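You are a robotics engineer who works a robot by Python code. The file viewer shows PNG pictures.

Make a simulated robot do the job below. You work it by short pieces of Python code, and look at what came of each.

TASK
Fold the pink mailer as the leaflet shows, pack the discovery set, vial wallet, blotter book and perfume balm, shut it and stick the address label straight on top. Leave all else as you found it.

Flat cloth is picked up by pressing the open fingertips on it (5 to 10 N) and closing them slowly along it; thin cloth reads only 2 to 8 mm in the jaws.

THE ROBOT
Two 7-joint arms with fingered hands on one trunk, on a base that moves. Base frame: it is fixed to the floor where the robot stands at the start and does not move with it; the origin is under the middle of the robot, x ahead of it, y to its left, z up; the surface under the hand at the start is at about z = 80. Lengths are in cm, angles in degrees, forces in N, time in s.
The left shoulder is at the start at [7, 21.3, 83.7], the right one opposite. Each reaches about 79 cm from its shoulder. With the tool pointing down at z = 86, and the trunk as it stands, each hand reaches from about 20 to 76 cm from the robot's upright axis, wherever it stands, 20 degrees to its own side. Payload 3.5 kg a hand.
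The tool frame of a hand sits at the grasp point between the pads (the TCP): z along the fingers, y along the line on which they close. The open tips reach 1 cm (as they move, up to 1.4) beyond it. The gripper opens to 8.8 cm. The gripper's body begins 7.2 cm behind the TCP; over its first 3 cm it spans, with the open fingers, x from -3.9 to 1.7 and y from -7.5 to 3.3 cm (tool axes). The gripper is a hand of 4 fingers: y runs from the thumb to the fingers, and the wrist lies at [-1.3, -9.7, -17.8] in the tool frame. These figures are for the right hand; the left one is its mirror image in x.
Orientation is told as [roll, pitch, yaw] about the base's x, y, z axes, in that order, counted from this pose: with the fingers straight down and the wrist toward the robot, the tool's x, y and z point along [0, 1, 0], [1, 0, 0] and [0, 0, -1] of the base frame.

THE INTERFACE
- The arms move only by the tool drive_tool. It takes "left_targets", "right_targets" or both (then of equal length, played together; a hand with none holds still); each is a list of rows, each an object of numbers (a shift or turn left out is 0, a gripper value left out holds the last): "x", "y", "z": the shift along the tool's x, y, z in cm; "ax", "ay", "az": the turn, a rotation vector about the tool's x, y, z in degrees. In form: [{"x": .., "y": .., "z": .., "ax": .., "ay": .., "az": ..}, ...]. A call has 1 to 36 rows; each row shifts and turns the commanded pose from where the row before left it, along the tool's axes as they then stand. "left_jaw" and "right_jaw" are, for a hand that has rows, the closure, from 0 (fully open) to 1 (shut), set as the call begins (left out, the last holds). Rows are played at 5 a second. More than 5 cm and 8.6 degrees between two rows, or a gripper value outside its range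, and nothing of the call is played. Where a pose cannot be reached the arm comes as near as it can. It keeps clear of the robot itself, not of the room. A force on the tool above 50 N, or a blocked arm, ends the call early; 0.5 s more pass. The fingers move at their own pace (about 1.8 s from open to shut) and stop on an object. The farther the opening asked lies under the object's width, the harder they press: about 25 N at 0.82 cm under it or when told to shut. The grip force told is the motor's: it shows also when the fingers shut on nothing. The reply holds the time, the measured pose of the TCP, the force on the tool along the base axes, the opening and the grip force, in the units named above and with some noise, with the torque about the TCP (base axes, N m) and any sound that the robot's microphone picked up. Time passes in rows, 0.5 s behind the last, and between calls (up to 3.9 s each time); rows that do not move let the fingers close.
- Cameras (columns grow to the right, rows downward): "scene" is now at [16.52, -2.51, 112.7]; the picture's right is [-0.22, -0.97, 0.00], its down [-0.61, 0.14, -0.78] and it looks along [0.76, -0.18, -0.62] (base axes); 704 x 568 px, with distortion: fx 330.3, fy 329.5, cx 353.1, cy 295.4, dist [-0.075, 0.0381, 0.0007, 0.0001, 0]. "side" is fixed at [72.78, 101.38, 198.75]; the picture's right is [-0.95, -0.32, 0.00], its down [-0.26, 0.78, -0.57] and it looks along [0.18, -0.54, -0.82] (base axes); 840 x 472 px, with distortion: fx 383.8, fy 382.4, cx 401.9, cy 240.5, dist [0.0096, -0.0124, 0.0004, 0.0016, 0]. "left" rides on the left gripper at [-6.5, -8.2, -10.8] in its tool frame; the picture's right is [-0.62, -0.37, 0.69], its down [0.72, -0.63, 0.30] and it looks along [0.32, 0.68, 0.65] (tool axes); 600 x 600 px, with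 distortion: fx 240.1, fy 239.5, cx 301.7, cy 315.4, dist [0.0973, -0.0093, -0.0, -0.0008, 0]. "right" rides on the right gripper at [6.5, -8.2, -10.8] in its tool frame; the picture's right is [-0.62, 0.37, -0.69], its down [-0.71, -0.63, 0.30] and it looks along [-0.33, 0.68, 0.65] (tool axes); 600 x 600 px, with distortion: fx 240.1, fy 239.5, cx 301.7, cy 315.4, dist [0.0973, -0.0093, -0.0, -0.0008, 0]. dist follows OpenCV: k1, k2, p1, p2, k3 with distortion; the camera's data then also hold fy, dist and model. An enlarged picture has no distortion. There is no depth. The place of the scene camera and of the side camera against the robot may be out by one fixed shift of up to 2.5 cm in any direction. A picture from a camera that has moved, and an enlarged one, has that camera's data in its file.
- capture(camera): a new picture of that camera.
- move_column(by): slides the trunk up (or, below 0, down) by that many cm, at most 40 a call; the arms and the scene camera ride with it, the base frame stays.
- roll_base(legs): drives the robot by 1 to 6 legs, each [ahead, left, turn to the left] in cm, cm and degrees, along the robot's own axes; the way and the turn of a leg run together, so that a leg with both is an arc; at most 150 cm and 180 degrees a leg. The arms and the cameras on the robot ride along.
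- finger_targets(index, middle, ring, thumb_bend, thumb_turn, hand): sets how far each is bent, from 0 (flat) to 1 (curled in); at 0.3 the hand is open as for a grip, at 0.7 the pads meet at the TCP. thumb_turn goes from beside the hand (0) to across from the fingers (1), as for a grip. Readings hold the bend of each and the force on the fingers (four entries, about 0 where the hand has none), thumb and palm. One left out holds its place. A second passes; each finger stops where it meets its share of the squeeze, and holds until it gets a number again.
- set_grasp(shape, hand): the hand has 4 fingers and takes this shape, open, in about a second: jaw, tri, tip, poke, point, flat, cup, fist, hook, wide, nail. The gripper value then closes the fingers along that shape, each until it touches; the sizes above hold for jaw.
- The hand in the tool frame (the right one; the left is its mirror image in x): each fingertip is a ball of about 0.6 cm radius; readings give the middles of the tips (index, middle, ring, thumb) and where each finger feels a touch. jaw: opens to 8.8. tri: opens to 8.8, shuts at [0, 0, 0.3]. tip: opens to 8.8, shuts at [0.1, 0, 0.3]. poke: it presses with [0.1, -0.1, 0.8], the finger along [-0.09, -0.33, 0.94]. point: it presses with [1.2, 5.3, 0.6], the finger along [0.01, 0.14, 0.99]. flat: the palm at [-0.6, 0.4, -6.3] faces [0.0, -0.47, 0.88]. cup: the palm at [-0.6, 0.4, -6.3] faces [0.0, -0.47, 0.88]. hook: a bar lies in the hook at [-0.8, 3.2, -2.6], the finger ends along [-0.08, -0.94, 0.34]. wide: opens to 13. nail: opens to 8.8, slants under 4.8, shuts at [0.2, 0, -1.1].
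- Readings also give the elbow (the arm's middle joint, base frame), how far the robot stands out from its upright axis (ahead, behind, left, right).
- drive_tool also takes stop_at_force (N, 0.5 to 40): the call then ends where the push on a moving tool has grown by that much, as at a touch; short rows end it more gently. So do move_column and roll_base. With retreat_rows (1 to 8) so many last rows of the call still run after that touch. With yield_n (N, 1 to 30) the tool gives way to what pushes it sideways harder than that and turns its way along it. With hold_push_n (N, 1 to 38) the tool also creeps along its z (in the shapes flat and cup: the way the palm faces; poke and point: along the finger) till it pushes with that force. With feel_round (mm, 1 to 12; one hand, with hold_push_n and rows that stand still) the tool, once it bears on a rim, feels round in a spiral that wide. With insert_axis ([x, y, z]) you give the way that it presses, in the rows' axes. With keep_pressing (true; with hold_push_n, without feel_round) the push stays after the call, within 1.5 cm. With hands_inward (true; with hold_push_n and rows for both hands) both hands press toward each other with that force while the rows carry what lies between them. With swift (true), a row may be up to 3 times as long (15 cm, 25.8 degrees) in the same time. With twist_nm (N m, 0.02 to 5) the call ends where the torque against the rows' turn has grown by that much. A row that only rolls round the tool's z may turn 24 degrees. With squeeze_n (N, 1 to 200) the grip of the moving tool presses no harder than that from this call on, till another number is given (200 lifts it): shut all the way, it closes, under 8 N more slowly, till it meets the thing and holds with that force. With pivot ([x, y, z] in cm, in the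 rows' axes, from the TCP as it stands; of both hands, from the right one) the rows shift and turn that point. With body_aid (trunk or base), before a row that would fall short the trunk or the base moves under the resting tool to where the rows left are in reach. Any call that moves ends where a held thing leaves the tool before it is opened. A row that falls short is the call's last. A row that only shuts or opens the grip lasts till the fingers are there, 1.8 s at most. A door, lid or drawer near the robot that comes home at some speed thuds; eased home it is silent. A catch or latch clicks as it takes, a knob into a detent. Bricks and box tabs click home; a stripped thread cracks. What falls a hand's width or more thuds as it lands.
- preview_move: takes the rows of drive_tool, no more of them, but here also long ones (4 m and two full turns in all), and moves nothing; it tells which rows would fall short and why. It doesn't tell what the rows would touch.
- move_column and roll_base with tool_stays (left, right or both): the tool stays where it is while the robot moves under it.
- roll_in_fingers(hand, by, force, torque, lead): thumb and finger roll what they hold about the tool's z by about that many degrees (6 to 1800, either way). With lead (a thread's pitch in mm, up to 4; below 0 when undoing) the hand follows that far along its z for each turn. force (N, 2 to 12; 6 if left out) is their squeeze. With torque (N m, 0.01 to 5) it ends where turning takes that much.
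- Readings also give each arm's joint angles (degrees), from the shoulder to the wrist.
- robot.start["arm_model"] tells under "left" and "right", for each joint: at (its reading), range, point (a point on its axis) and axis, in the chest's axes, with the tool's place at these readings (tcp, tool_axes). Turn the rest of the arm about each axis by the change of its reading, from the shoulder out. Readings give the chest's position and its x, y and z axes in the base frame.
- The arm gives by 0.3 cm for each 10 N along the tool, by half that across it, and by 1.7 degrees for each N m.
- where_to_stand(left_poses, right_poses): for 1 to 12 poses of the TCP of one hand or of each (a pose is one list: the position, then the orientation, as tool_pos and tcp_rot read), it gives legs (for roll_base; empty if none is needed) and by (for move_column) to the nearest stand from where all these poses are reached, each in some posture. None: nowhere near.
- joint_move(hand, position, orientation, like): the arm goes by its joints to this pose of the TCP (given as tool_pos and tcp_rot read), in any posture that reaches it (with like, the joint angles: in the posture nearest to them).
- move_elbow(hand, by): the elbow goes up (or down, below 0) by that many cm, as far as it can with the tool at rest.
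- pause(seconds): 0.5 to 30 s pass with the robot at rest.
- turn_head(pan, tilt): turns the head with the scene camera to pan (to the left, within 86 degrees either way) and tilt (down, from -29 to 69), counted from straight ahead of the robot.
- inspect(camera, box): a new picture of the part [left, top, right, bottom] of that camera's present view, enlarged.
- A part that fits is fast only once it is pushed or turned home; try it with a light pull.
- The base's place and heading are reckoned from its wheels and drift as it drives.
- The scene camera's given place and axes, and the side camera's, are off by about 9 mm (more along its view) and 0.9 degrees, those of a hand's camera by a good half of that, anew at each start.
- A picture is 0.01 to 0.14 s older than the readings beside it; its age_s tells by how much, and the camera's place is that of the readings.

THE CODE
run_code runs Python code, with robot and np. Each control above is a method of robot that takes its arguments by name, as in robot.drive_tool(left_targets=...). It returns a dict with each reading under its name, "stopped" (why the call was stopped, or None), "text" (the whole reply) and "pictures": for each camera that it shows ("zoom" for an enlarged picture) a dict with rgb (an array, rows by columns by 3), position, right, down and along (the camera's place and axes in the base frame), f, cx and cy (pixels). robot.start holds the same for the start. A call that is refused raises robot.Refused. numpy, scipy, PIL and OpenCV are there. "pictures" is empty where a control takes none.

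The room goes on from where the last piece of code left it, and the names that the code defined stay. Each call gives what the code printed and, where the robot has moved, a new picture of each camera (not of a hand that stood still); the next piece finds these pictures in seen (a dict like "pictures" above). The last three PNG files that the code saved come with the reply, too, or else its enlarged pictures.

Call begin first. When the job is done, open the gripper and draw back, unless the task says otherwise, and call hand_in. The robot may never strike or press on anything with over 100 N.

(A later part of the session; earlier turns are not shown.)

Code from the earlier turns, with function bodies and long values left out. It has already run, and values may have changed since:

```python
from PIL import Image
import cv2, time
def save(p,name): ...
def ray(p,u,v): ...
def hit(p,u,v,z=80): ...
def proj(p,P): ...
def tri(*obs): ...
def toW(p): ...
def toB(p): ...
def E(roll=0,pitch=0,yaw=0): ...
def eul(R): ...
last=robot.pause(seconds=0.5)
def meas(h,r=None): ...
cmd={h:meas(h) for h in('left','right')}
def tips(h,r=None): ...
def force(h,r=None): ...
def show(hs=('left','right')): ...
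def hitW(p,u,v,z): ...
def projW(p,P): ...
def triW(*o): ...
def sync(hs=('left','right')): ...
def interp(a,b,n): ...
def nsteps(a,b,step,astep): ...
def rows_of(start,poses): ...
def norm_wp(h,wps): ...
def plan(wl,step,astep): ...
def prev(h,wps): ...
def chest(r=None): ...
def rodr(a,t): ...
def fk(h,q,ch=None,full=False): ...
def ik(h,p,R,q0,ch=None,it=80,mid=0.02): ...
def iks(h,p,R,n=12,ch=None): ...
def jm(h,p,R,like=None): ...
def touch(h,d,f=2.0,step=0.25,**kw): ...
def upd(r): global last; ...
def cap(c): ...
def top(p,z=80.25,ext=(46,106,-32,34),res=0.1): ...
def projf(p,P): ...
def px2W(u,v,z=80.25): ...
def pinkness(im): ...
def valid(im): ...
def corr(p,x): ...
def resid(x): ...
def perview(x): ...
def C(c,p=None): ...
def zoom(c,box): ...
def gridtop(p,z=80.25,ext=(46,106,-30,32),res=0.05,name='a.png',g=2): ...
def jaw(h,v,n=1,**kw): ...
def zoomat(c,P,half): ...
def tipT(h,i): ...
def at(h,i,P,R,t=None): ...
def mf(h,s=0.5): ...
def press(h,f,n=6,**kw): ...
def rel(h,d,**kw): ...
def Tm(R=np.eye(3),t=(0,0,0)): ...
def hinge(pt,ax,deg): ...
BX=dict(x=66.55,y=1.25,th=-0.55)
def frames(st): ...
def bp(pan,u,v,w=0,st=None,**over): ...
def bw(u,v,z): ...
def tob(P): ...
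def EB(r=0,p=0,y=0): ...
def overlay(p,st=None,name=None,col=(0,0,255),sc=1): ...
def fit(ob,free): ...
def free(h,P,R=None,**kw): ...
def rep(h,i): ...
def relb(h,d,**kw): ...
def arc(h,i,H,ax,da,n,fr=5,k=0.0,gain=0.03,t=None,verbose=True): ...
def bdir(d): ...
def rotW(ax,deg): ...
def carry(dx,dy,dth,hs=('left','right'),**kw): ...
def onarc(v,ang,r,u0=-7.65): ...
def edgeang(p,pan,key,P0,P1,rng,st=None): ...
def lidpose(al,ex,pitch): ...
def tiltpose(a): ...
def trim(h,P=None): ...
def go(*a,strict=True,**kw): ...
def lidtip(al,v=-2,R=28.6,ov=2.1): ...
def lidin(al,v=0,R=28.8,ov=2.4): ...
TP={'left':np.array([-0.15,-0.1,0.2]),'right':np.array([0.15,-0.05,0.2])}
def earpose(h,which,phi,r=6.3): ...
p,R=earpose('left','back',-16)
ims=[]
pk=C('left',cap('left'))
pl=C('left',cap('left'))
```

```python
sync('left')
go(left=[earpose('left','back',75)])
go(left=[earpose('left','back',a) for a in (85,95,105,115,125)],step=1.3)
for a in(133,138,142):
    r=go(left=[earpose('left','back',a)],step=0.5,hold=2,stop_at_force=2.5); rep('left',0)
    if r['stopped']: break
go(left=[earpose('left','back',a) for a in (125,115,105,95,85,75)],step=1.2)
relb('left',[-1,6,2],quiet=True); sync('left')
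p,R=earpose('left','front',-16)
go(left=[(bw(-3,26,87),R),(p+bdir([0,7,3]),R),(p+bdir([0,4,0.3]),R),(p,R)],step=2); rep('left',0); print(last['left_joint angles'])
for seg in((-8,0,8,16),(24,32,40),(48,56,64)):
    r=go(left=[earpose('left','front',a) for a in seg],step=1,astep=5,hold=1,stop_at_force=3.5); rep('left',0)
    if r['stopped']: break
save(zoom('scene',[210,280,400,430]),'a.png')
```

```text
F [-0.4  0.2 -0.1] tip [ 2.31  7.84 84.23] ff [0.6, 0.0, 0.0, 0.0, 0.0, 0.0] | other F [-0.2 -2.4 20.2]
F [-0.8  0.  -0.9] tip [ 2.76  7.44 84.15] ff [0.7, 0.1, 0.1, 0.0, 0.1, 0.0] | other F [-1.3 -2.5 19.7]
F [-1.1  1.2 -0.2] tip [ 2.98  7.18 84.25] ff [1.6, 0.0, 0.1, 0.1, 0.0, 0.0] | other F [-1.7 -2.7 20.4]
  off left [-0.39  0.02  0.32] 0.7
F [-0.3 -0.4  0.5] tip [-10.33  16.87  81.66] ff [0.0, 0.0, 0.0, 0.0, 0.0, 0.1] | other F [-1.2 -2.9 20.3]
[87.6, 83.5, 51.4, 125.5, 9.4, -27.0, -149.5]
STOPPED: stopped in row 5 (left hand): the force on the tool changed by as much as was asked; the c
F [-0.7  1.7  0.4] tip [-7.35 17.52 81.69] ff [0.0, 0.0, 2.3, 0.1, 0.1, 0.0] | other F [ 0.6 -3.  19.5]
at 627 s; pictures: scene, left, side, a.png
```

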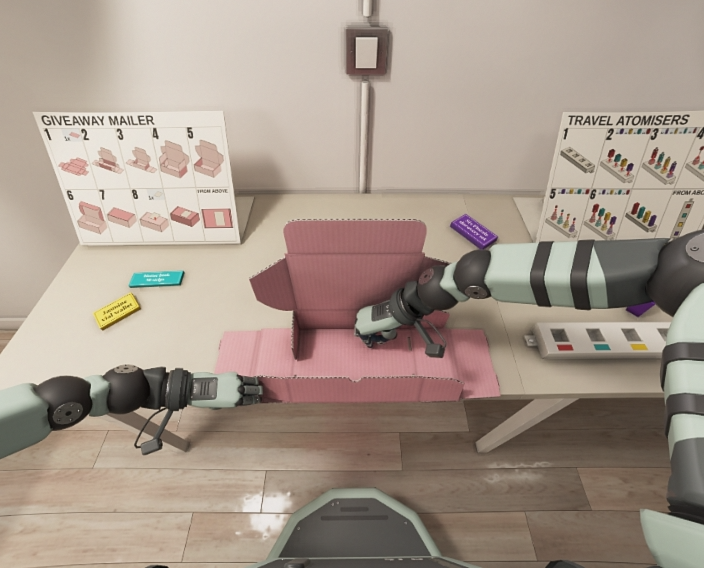

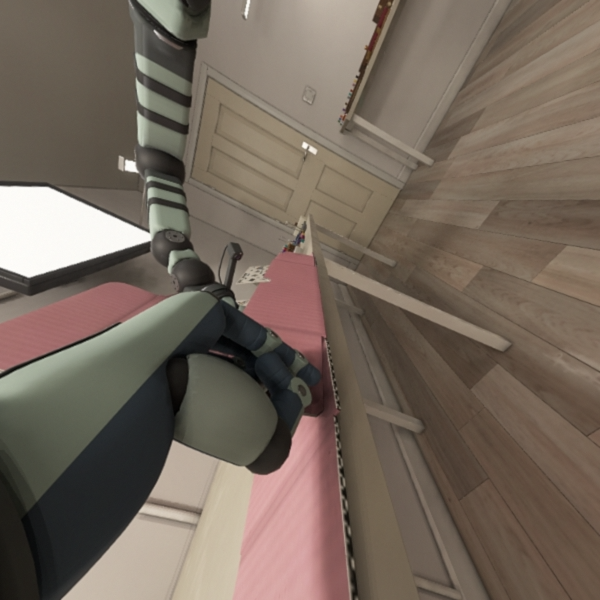

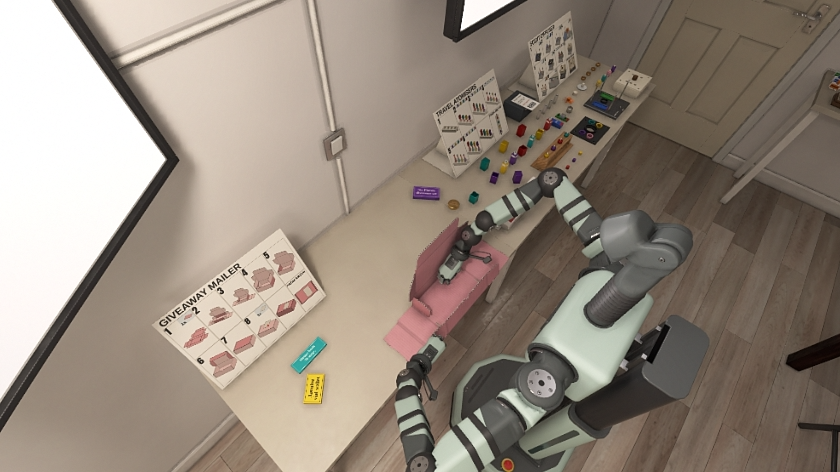

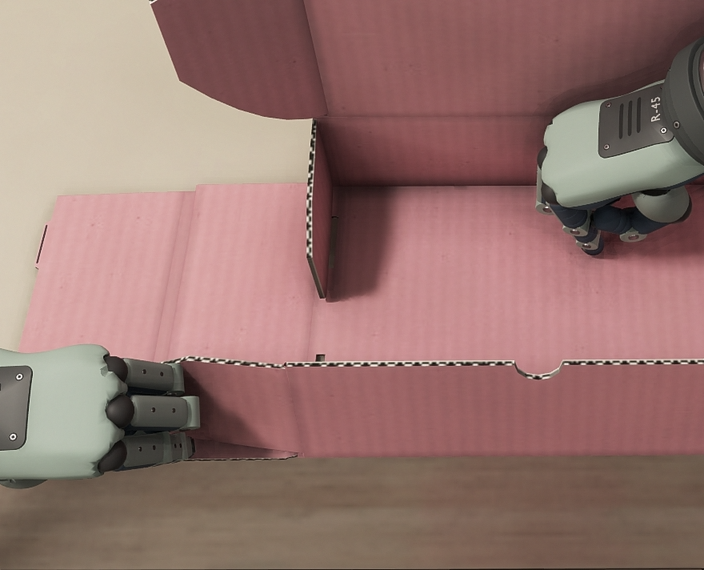

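```python
relb('left',[-2.8,0,0],step=1); relb('left',[0,7,2],quiet=True); sync('left')
upd(robot.set_grasp(shape='point',hand='left')); upd(robot.pause(seconds=0.5)); print(last['left_fingertips'])
TPP={'left':np.array([-1.15,5.35,-0.05]),'right':np.array([1.15,5.35,-0.05])}
def earpose(h,which,phi,r=6.3):
    s=1 if h=='left' else -1; f=np.radians(phi); g=-1 if which=='front' else 1
    u=g*(7.65-r*np.sin(f)+0.75*np.cos(f)); v=s*(11.55+r*np.cos(f)+0.75*np.sin(f))
    z=np.interp(phi,[45,100],[81.5,84.6])
    if which=='back':
        R=rodr(bdir([0,1,0]),np.radians(np.interp(phi,[20,105],[8,-14])))@EB(0,np.interp(phi,[25,90],[-15,0]),-88*s)
    else: R=rodr(bdir([0,1,0]),np.radians(np.interp(phi,[20,80],[-10,0])))@EB(0,np.interp(phi,[25,90],[-8,0]),-88*s)
    return at(h,0,bw(u,v,z),R,TPP[h])
p,R=earpose('left','front',-16)
go(left=[(p+bdir([0,5,1]),R),(p,R)],step=2); rep('left',0); print(last['left_joint angles'])
for seg in((-8,0,8,16),(24,32,40),(48,56,64),(72,80,88)):
    r=go(left=[earpose('left','front',a) for a in seg],step=1,astep=5,hold=1,stop_at_force=3.5); rep('left',0)
    if r['stopped']: break
save(zoom('scene',[210,280,400,430]),'a.png')
```

```text
[[-1.12, 5.29, 0.03], [0.81, -0.69, -4.7], [2.14, -0.77, -5.29], [-1.57, 2.6, -2.29]]
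F [-0.4 -0.3  0.5] tip [-9.97 17.42 81.32] ff [0.1, 0.1, 0.1, 0.1, 0.0, 0.0] | other F [ 0.4 -2.3 21.2]
[96.4, 86.1, 56.9, 127.9, 32.6, -14.3, -143.3]
F [-0.1 -0.2 -0.1] tip [-6.68 17.85 81.32] ff [0.7, 0.1, 0.0, 0.0, 0.0, 0.0] | other F [ 0.7 -2.4 21.3]
F [-1.6  0.6  0. ] tip [-3.94 16.97 81.32] ff [1.5, 0.1, 0.1, 0.0, 0.1, 0.1] | other F [ 0.5 -3.  20.3]
F [-0.3  0.4 -0.6] tip [-2.19 14.84 82.62] ff [0.9, 0.0, 0.1, 0.0, 0.1, 0.0] | other F [ 0.3 -3.4 20.5]
F [-0.2  0.5 -1. ] tip [-1.36 12.66 83.77] ff [0.7, 0.0, 0.1, 0.1, 0.0, 0.0] | other F [ 0.7 -3.1 21. ]
at 641 s; pictures: scene, left, side, a.png
```

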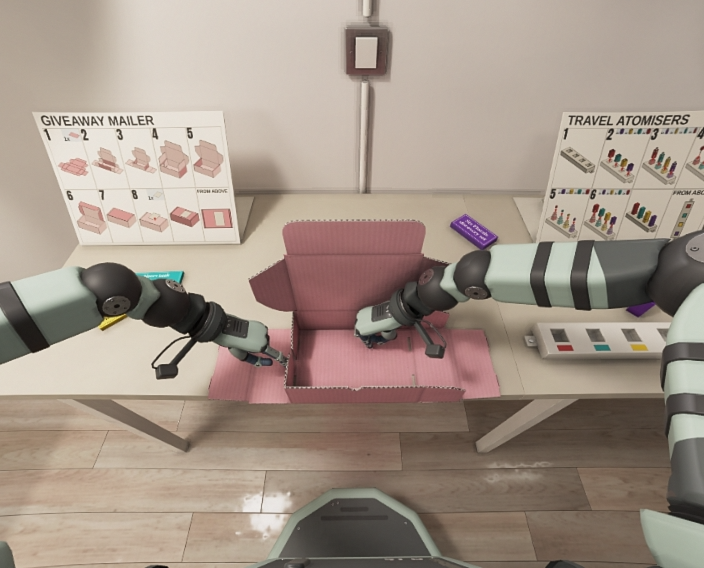

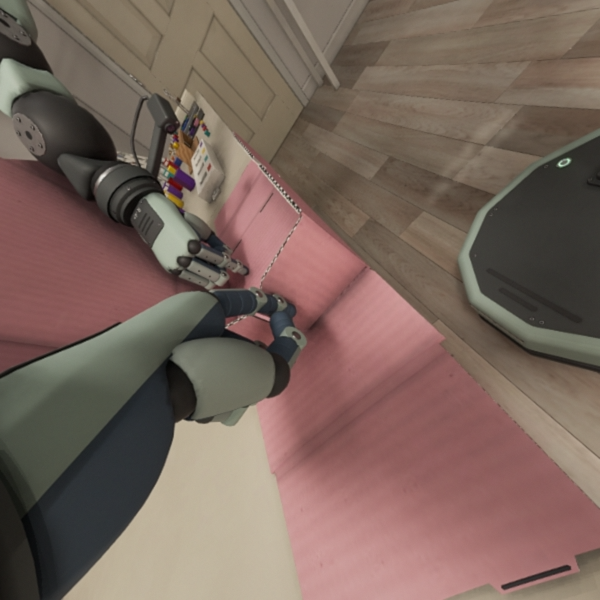

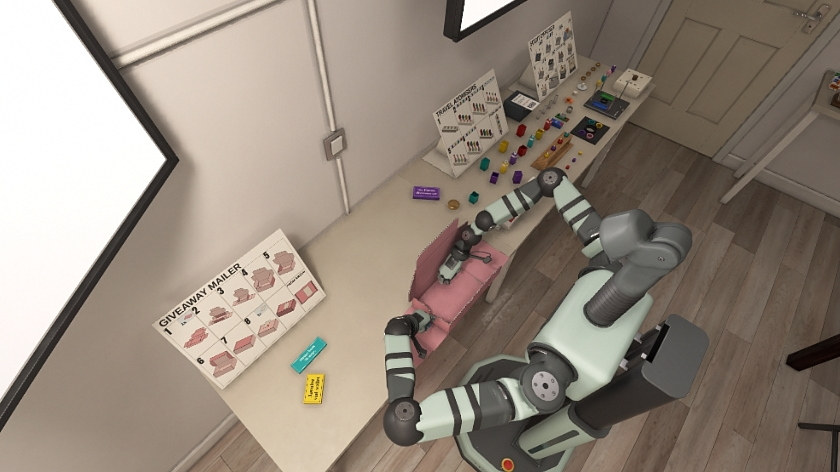

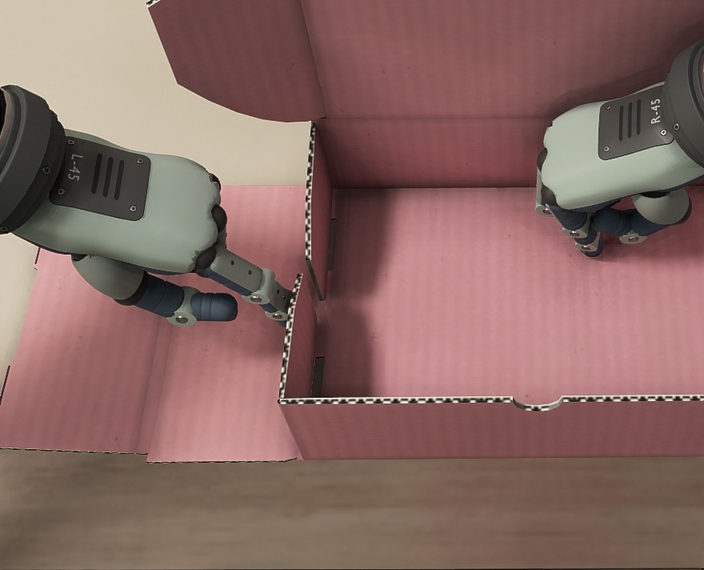

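```python
def overfold(h,which,top=142):
    r=go(**{h:[earpose(h,which,a) for a in (96,104,112,120,127)]},step=1,hold=1,stop_at_force=3.5); rep(h,0)
    if not r['stopped']:
      for a in(133,138,top):
        r=go(**{h:[earpose(h,which,a)]},step=0.5,hold=2,stop_at_force=2.5); rep(h,0)
        if r['stopped']: break
    go(**{h:[earpose(h,which,a) for a in (125,115,105,95,85,75)]},step=1.2,quiet=True)
    s=1 if h=='left' else -1
    relb(h,[0,4*s,3],quiet=True); sync(h)
overfold('left','front')
go(left=[at('left',0,bw(-1,20,92),EB(0,0,-80),TPP['left'])])
save(zoom('scene',[240,290,380,420]),'a.png')
```

```text
F [0.2 1.1 0.7] tip [-1.97  8.33 84.56] ff [0.9, 0.1, 0.1, 0.0, 0.0, 0.1] | other F [-0.1 -3.3 20.7]
F [ 0.1  1.2 -0.4] tip [-2.52  7.81 84.42] ff [1.0, 0.0, 0.1, 0.1, 0.0, 0.0] | other F [ 0.5 -2.7 20.1]
F [ 0.9  1.6 -0.1] tip [-2.71  7.45 84.63] ff [1.5, 0.1, 0.0, 0.0, 0.0, 0.0] | other F [-0.7 -2.9 20.5]
STOPPED: stopped in row 3 (left hand): the force on the tool changed by as much as was asked; the c
F [0.6 0.9 0.2] tip [-3.07  7.24 84.6 ] ff [2.5, 0.0, 0.0, 0.0, 0.0, 0.0] | other F [ 0.5 -3.4 21.5]
at 651 s; pictures: scene, left, side, a.png
```

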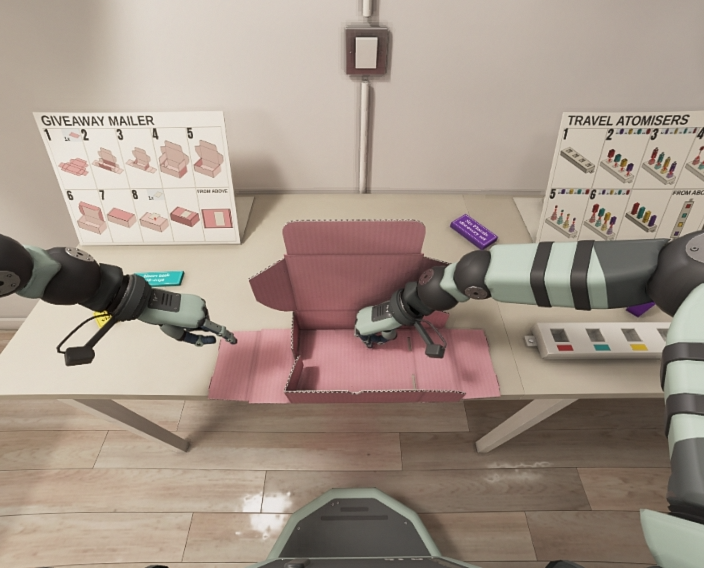

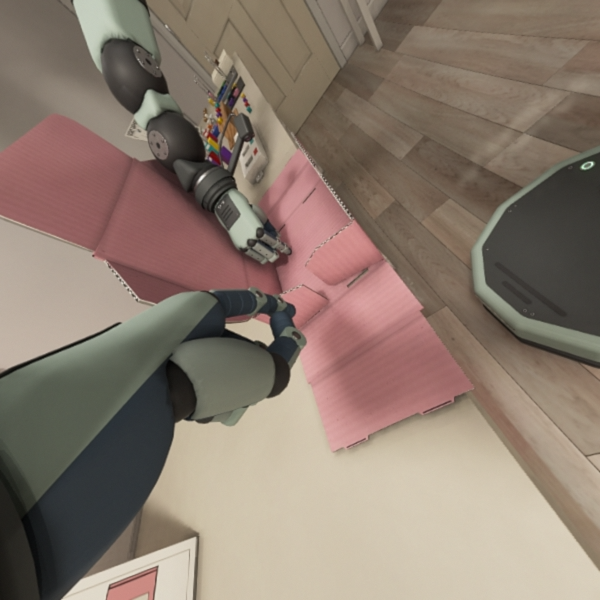

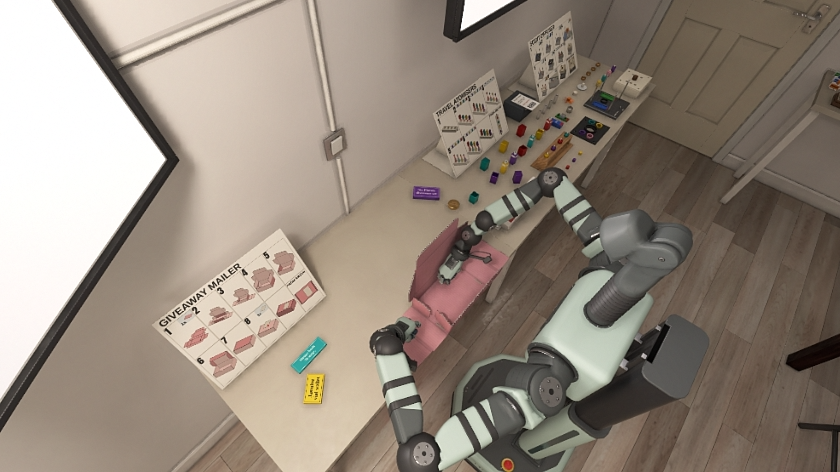

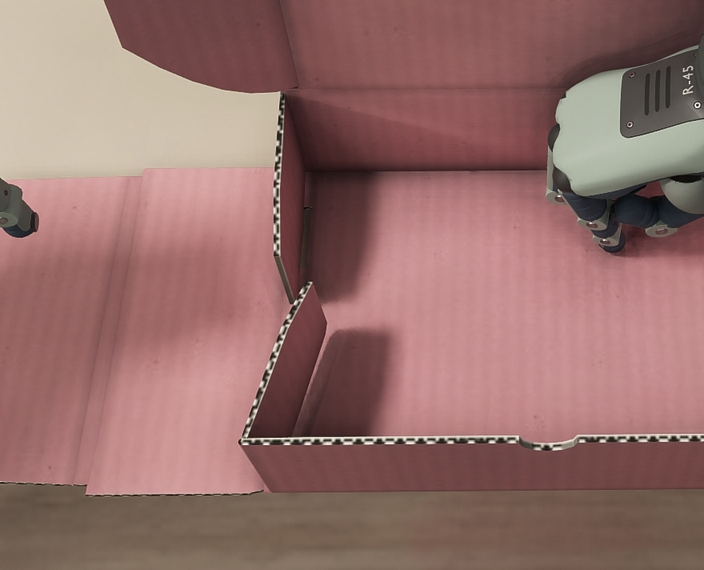

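```python
upd(robot.set_grasp(shape='poke',hand='left'))
RL=EB(0,0,-78)
go(left=[at('left',0,bw(-2,8.0,91),RL,TP['left']),at('left',0,bw(-2.2,8.0,84.7),RL,TP['left'])],step=2)
go(left=[at('left',0,bw(-2.2,11.7,84.7),RL,TP['left'])],step=0.7,hold=1); rep('left',0)
go(left=[at('left',0,bw(-2.2,8.0,84.7),RL,TP['left']),at('left',0,bw(-1,8,90),RL,TP['left'])],step=1.5)
go(right=[cmd['right'][0]+[0,0,3],cmd['right'][0]+[-3,0,12],(bw(-3,-25,96),EB(0,0,80))],quiet=True); sync('right')
go(left=[at('left',0,bw(0,2,90),RL,TP['left']),at('left',0,bw(3,2,84),RL,TP['left']),at('left',0,bw(3,2,81.4),RL,TP['left'])],step=2); press('left',18,8); rep('left',0)
upd(robot.set_grasp(shape='point',hand='right'))
BX.update(beL=90,feL=90,front=86,back=90)
pr=C('right',cap('right')); ps=zoom('scene',[210,200,520,430]); 
Image.fromarray(np.hstack([cv2.resize(overlay(pr),(570,570)),overlay(ps)])).save('a.png')
```

```text
F [ 0.2 -0.5  0.3] tip [-2.02 11.33 84.74] ff [0.0, 0.0, 0.0, 0.1, 0.3, 0.0] | other F [ 0.3 -2.6 20. ]
F [-3.  -4.  17.9] tip [ 3.25  2.04 80.94] ff [17.8, 0.0, 0.0, 0.0, 0.0, 0.1] | other F [-0.   0.1  0.3]
at 669 s; pictures: scene, right, left, side, a.png
```

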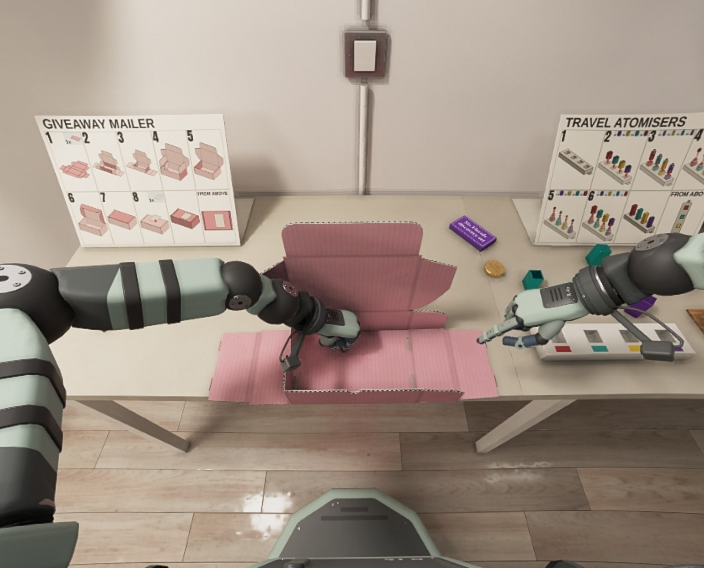

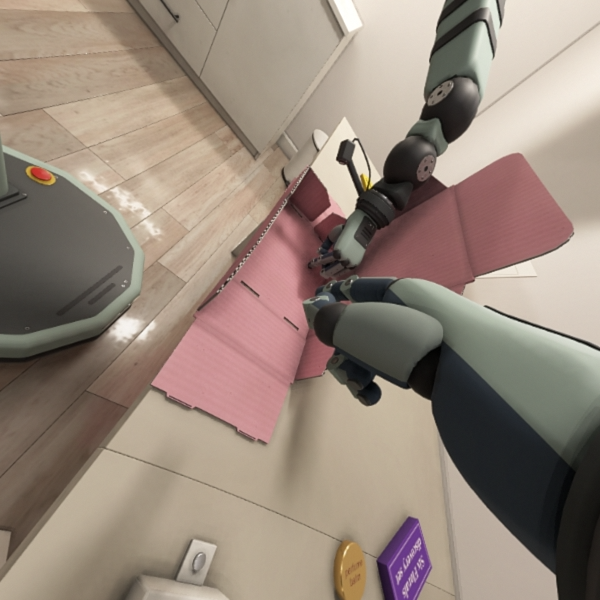

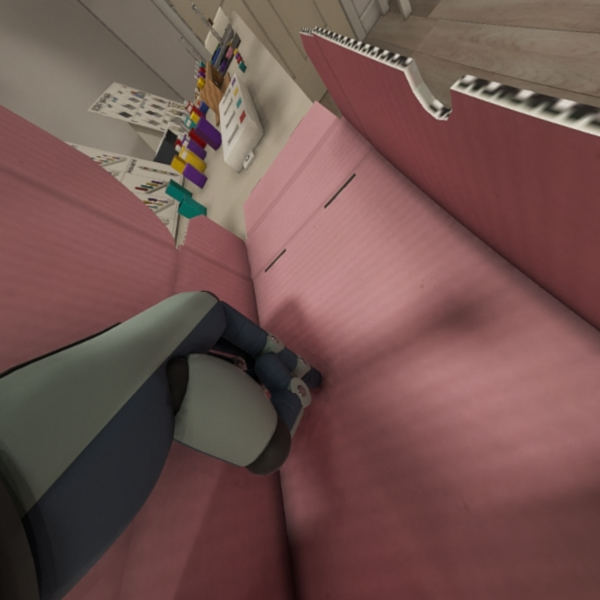

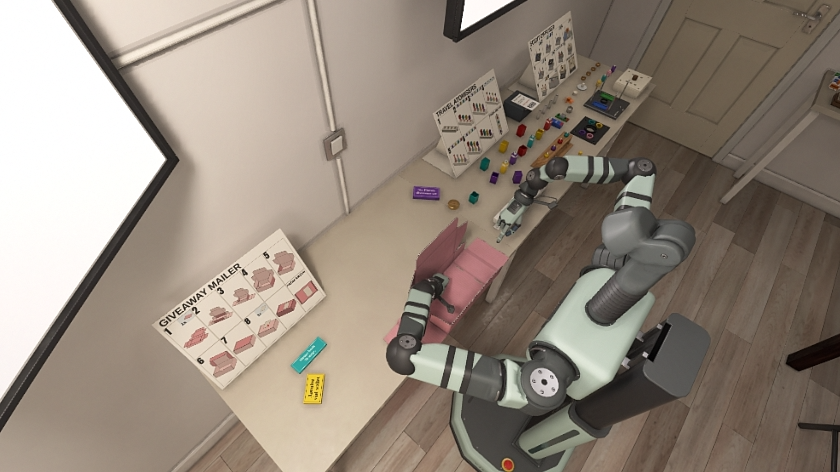

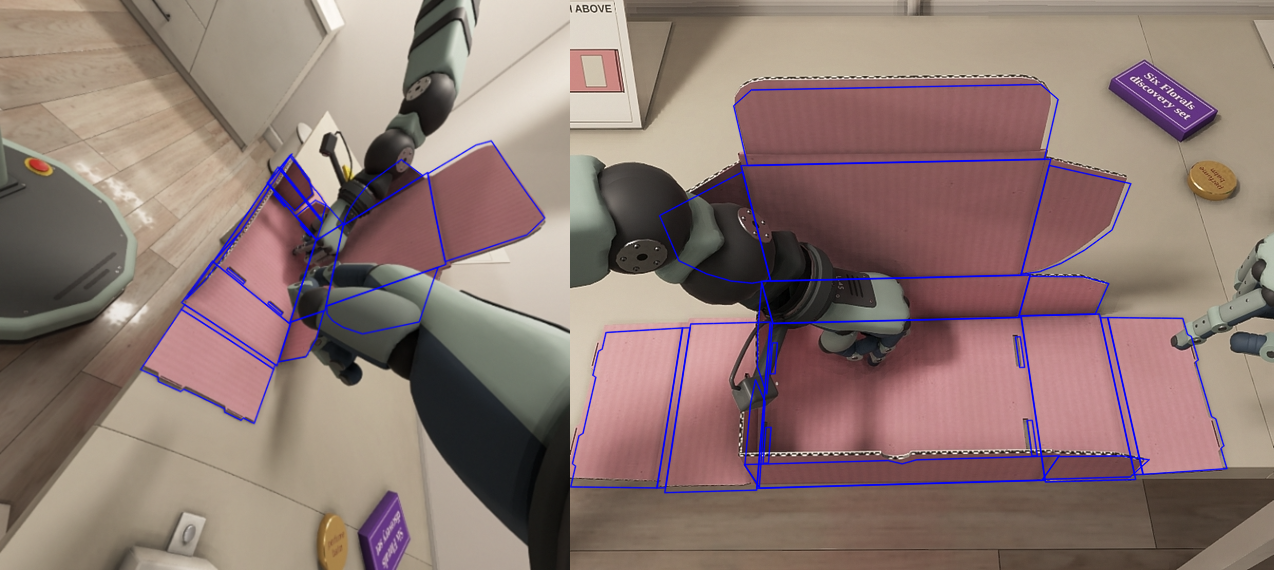

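```python
upd(robot.pause(seconds=0.5)); print(last['right_fingertips'],last['right_bend'])
pl=C('left')
fit([(ps,'inR',-7.12,-27,(655,467)),(ps,'inR',7.12,-27,(612,317)),(ps,'base',4.05,-11.22,(447,350)),(ps,'base',-4.05,-11.22,(458,436)),(ps,'inL',7.12,27,(35,325)),(pl,'base',4.05,-11.22,(275,260)),(pl,'base',-4.05,-11.22,(340,190)),(pr,'inR',7.12,-27,(268,443)),(pr,'inR',-7.12,-27,(152,385)),(pl,'front',-14.95,1.05,(460,88)),(ps,'front',-14.95,1.05,(317,453))],['x','y','th','front'])
def sweep(h,which):
    s=1 if h=='left' else -1
    for seg in((-8,0,8,16),(24,32,40),(48,56,64),(72,80,88)):
        r=go(**{h:[earpose(h,which,a) for a in seg]},step=1,astep=5,hold=1,stop_at_force=3.5); rep(h,0)
        if r['stopped']: raise RuntimeError('ear blocked')
p,R=earpose('right','back',-16)
go(right=[(p+bdir([0,-6,8]),R),(p+bdir([0,-4,1]),R),(p,R)],step=2); rep('right',0)
sweep('right','back')
```

```text
[[1.28, 5.35, -0.05], [-0.81, -0.54, -4.74], [-2.14, -0.83, -5.29], [1.51, 2.59, -2.28]] [0.29, 1.0, 1.0, 0.99, 0.87]
{'x': 53.67, 'y': 0.38, 'th': 0.48, 'front': 87.92} res [-0.2   0.11 -0.12  0.09  0.03 -0.02  0.02 -0.05  0.03  0.16  0.02  0.13 -0.13  0.26 -0.05  0.12 -0.22  0.05 -0.23 -0.23 -0.28 -0.01]
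F [ 0.3 -0.3 -0.8] tip [ 10.13 -17.55  81.43] ff [0.0, 0.0, 0.0, 0.1, 0.1, 0.0] | other F [-5.4  1.5 20.1]
F [ 0.9 -0.5  0.5] tip [  6.55 -18.1   81.18] ff [0.9, 0.0, 0.1, 0.0, 0.0, 0.1] | other F [-4.4  1.2 20. ]
F [ 1.  -0.9 -0.7] tip [  4.14 -17.09  81.45] ff [0.8, 0.0, 0.0, 0.0, 0.0, 0.1] | other F [-5.8  1.3 20.6]
F [ 0.2 -0.3 -0.4] tip [  2.37 -15.19  82.38] ff [0.8, 0.0, 0.0, 0.0, 0.0, 0.1] | other F [-5.4  2.  19.7]
F [ 1.3  0.2 -0.5] tip [  1.48 -12.79  83.64] ff [0.7, 0.0, 0.1, 0.0, 0.0, 0.1] | other F [-5.1  0.6 20.6]
at 681 s; pictures: scene, right, side
```

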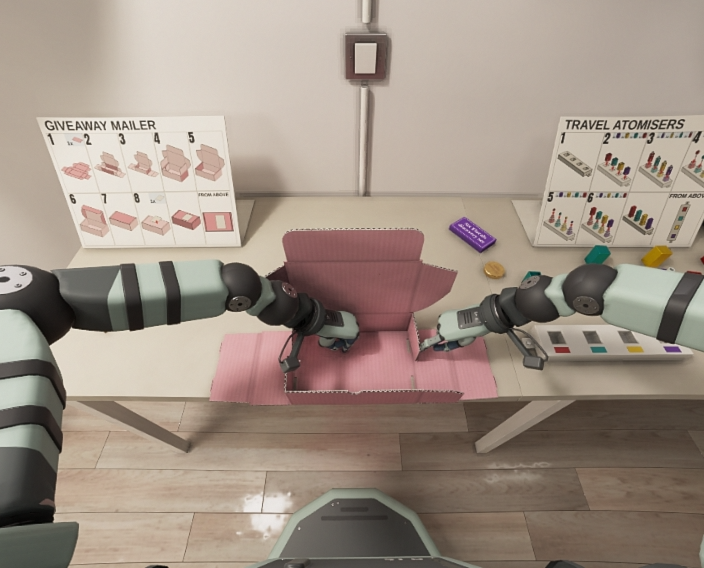

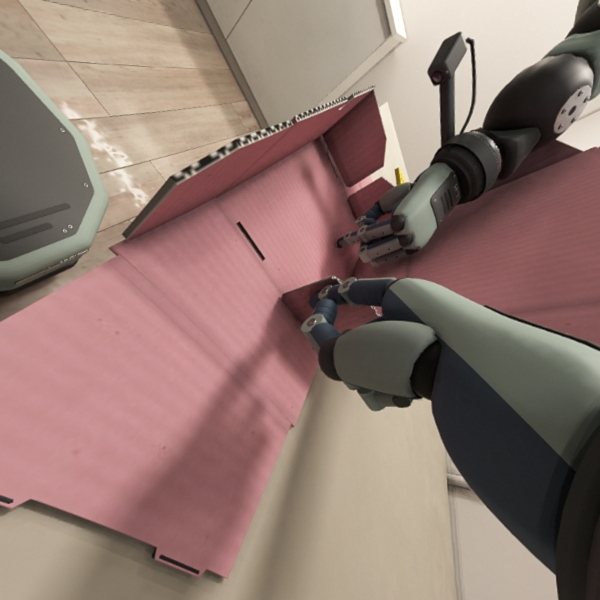

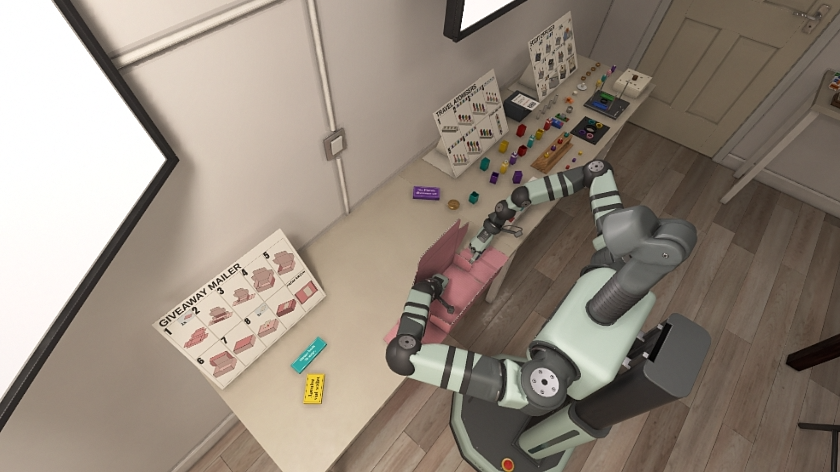

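```python
overfold('right','back',141)
p,R=earpose('right','front',-16)
go(right=[at('right',0,bw(-2,-23,87),R,TPP['right']),(p+bdir([0,-6,3]),R),(p+bdir([0,-4,0.5]),R),(p,R)],step=2); rep('right',0)
sweep('right','front')
overfold('right','front',138)
go(right=[at('right',0,bw(-1,-20,92),EB(0,0,80),TPP['right'])])
save(zoom('scene',[270,290,450,420]),'a.png')
```

```text
F [-0.6 -0.8 -0.2] tip [ 1.97 -8.24 84.32] ff [0.9, 0.0, 0.0, 0.0, 0.0, 0.0] | other F [-4.2  1.  20.4]
F [ 0.3 -0.7 -0.9] tip [ 2.36 -7.89 84.55] ff [0.9, 0.0, 0.1, 0.0, 0.0, 0.1] | other F [-5.7  0.6 18.8]
F [-0.5 -1.4 -0.1] tip [ 2.81 -7.43 84.3 ] ff [1.0, 0.0, 0.0, 0.0, 0.0, 0.1] | other F [-5.2  1.8 19.5]
F [-1.5  0.2  0.6] tip [ 3.06 -7.32 84.6 ] ff [1.1, 0.1, 0.0, 0.1, 0.0, 0.0] | other F [-5.5  1.6 19.5]
F [ 0.   0.2 -0.4] tip [-10.08 -17.72  81.54] ff [0.0, 0.0, 0.1, 0.0, 0.1, 0.0] | other F [-4.   1.7 19.7]
F [-0.6  0.6  0.2] tip [ -6.69 -17.81  81.53] ff [0.8, 0.1, 0.0, 0.0, 0.0, 0.1] | other F [-5.   0.8 19.6]
F [-1.3  0.3  0.1] tip [ -4.22 -17.15  81.55] ff [0.7, 0.0, 0.1, 0.1, 0.0, 0.1] | other F [-4.3  1.7 19.5]
F [ 1.  -0.5 -0.6] tip [ -2.27 -15.23  82.47] ff [0.7, 0.1, 0.0, 0.1, 0.0, 0.0] | other F [-3.8  1.4 20.4]
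F [ 0.5 -1.4 -0.9] tip [ -1.32 -12.54  83.86] ff [0.7, 0.0, 0.0, 0.0, 0.0, 0.0] | other F [-3.6  1.8 19.4]
F [ 0.  -0.9 -0.7] tip [-2.03 -8.39 84.63] ff [0.9, 0.0, 0.1, 0.1, 0.1, 0.1] | other F [-4.6  1.4 18.5]
F [ 1.4 -0.6  0.7] tip [-2.46 -7.98 84.78] ff [0.8, 0.0, 0.1, 0.1, 0.1, 0.1] | other F [-4.1  1.3 19.6]
F [ 0.1  0.2 -0.2] tip [-2.71 -7.56 84.61] ff [0.9, 0.1, 0.1, 0.1, 0.1, 0.0] | other F [-4.6  0.6 19.9]
F [ 0.7 -1.3 -0.7] tip [-2.87 -7.49 84.6 ] ff [0.8, 0.0, 0.0, 0.0, 0.0, 0.1] | other F [-4.2  1.8 19.7]
at 711 s; pictures: scene, right, side, a.png
```

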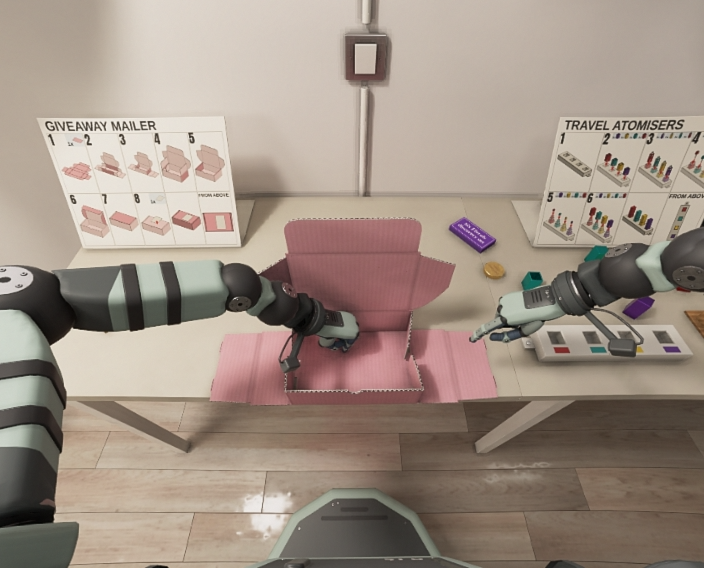

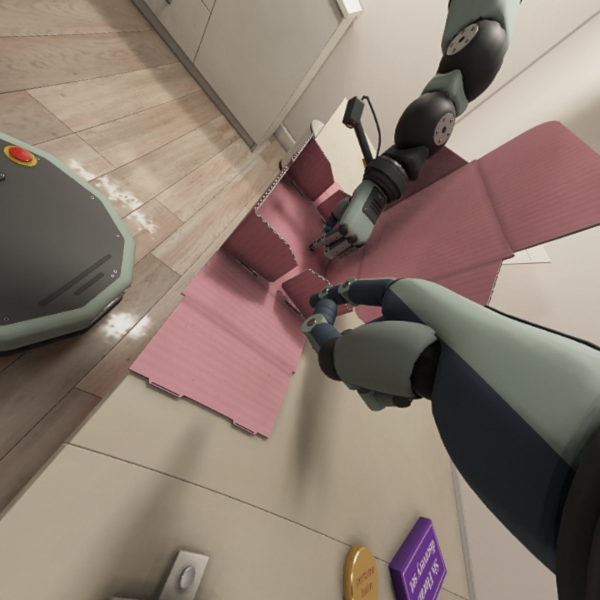

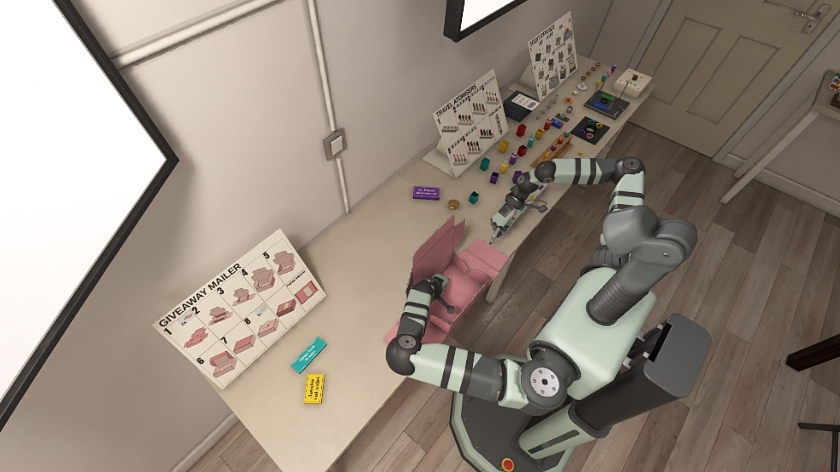

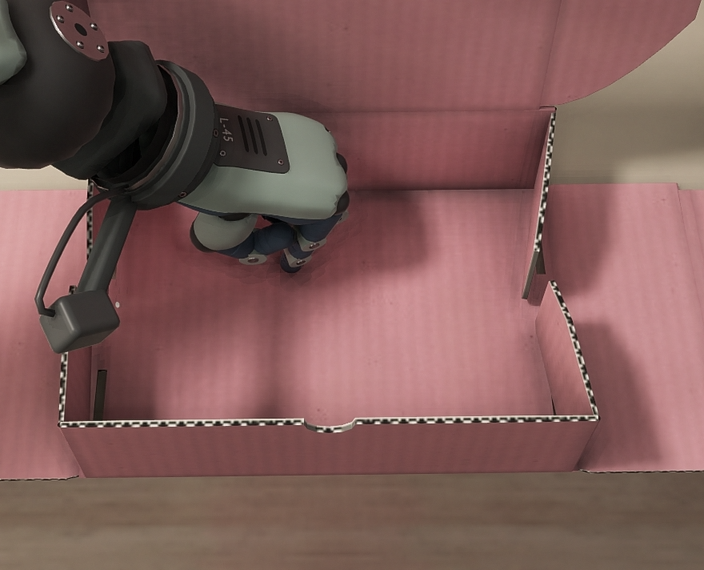

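```python
upd(robot.set_grasp(shape='poke',hand='right')); upd(robot.pause(seconds=0.7))
RR=EB(0,0,78); t=TP['right']
go(right=[at('right',0,bw(-1.6,-8.2,91),RR,t),at('right',0,bw(-1.6,-8.2,84.9),RR,t)],step=2)
go(right=[at('right',0,bw(-1.6,-11.4,84.9),RR,t)],step=0.7,hold=1); rep('right',0)
RR2=rodr(bdir([0,1,0]),np.radians(-12))@RR
go(right=[at('right',0,bw(-1.6,-8.2,84.9),RR,t),at('right',0,bw(1.5,-8.2,85),RR2,t)],step=1.2)
go(right=[at('right',0,bw(1.5,-11.5,85),RR2,t)],step=0.7,hold=1); rep('right',0)
go(right=[at('right',0,bw(1.3,-8.2,85),RR2,t),at('right',0,bw(0,-8.5,91),RR,t),at('right',0,bw(0,-24,91),RR,t)],step=1.8)
save(zoom('scene',[270,290,450,420]),'a.png')
```

```text
F [ 0.1 -0.3 -0.2] tip [ -1.81 -11.    84.7 ] ff [0.1, 0.1, 0.0, 0.0, 0.0, 0.0] | other F [-4.2  2.8 20.4]
F [-0.5 -0.2  0.7] tip [  1.62 -11.33  84.99] ff [0.2, 0.0, 0.1, 0.1, 0.1, 0.0] | other F [-2.5  1.7 20. ]
at 724 s; pictures: scene, right, side, a.png
```

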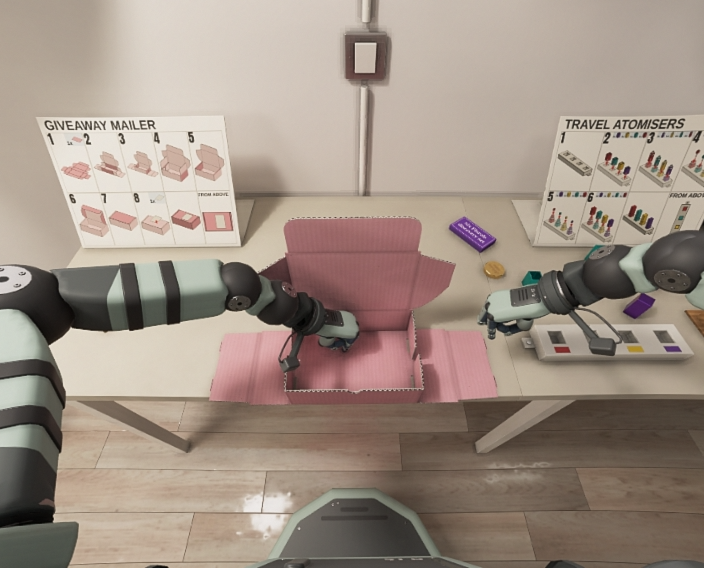

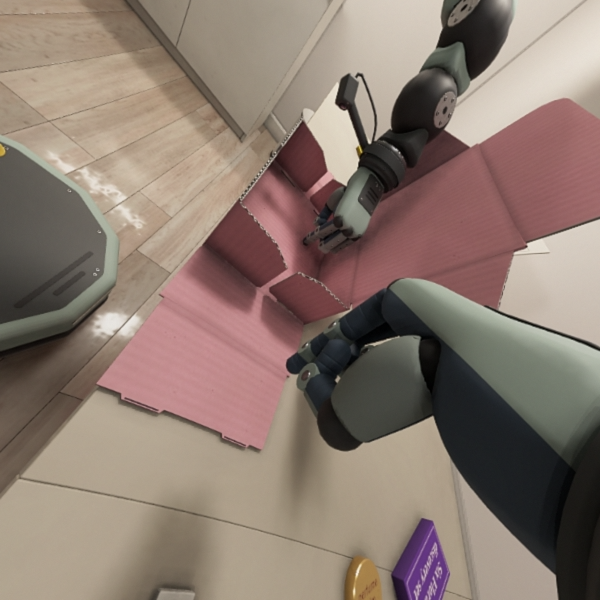

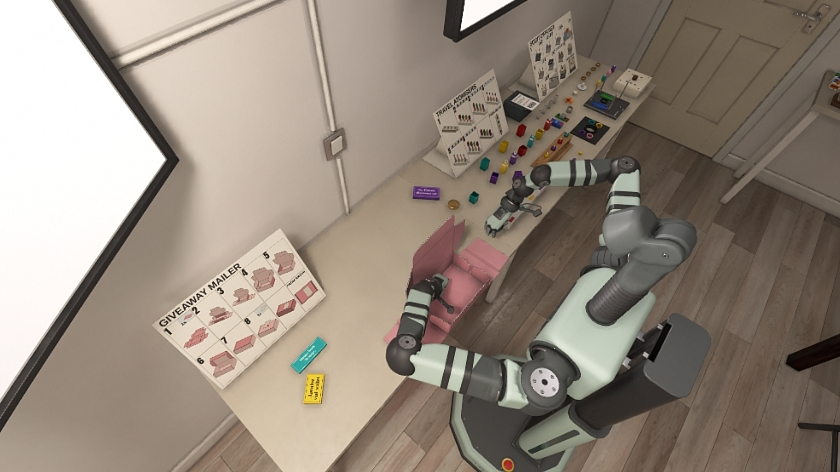

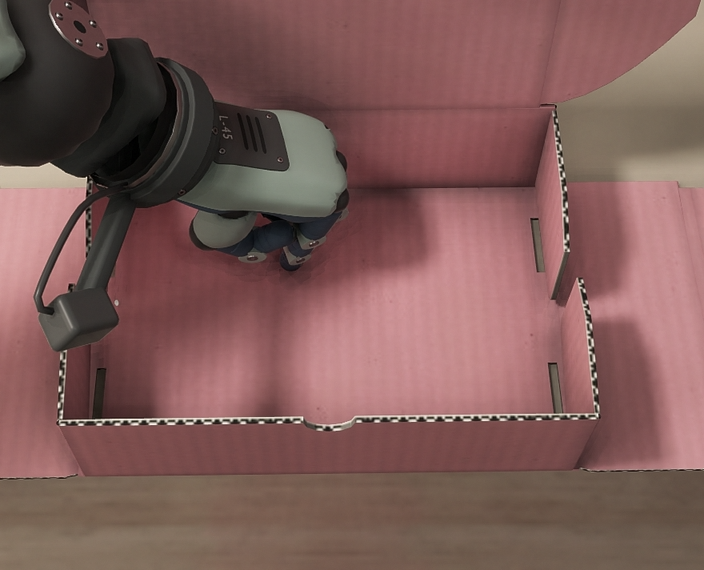

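```python
BX.update(feR=88,beR=88,back=87,lid=-1)
def swivel(h,hold,dth,ustart,v):
    press(hold,5,6); piv=tips(hold)[0].copy(); piv[2]=80
    s=1 if h=='left' else -1; R=EB(0,0,-70*s); g=np.sign(ustart)
    p,R=at(h,0,bw(ustart+1.2*g,v,81.6),R,TP[h])
    go(**{h:[(p+[0,0,6],R),(p,R)]},step=2.5); touch(h,[0,0,-1.5],f=1.8); rep(h,0)
    p=cmd[h][0]+bdir([-1.2*g,0,0])
    go(**{h:[(p,R)]+[(piv+rotW([0,0,1],dth*k/5)@(p-piv),R) for k in range(1,6)]},step=0.4); rep(h,0)
    c=np.array([BX['x'],BX['y'],80]); c=piv+rotW([0,0,1],dth)@(c-piv); BX.update(x=c[0],y=c[1],th=BX['th']+dth)
    go(**{h:[cmd[h][0]+[1*g,0,0.5],cmd[h][0]+[1*g,0,10]]},quiet=True); sync(h)
swivel('right','left',-7.5,7.75,-23.5)
press('left',18,8)
upd(robot.set_grasp(shape='nail',hand='right')); jaw('right',0.45,2); upd(robot.finger_targets(index=0.95,hand='right'))
ps=zoom('scene',[200,200,520,440]); overlay(ps,name='a.png')
```

```text
STOPPED: stopped in row 6 (right hand): the force on the tool changed by as much as was asked; the 
F [-0.2 -1.4  1.4] tip [  8.92 -23.21  80.71] ff [1.0, 0.1, 0.0, 0.0, 0.0, 0.0] | other F [ 1.1 -0.5  4.6]
F [ 1.9 -0.5  2.2] tip [  4.42 -23.62  80.69] ff [2.8, 0.1, 0.0, 0.0, 0.1, 0.0] | other F [-2.1  0.3  4.9]
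at 741 s; pictures: scene, right, side, a.png
```

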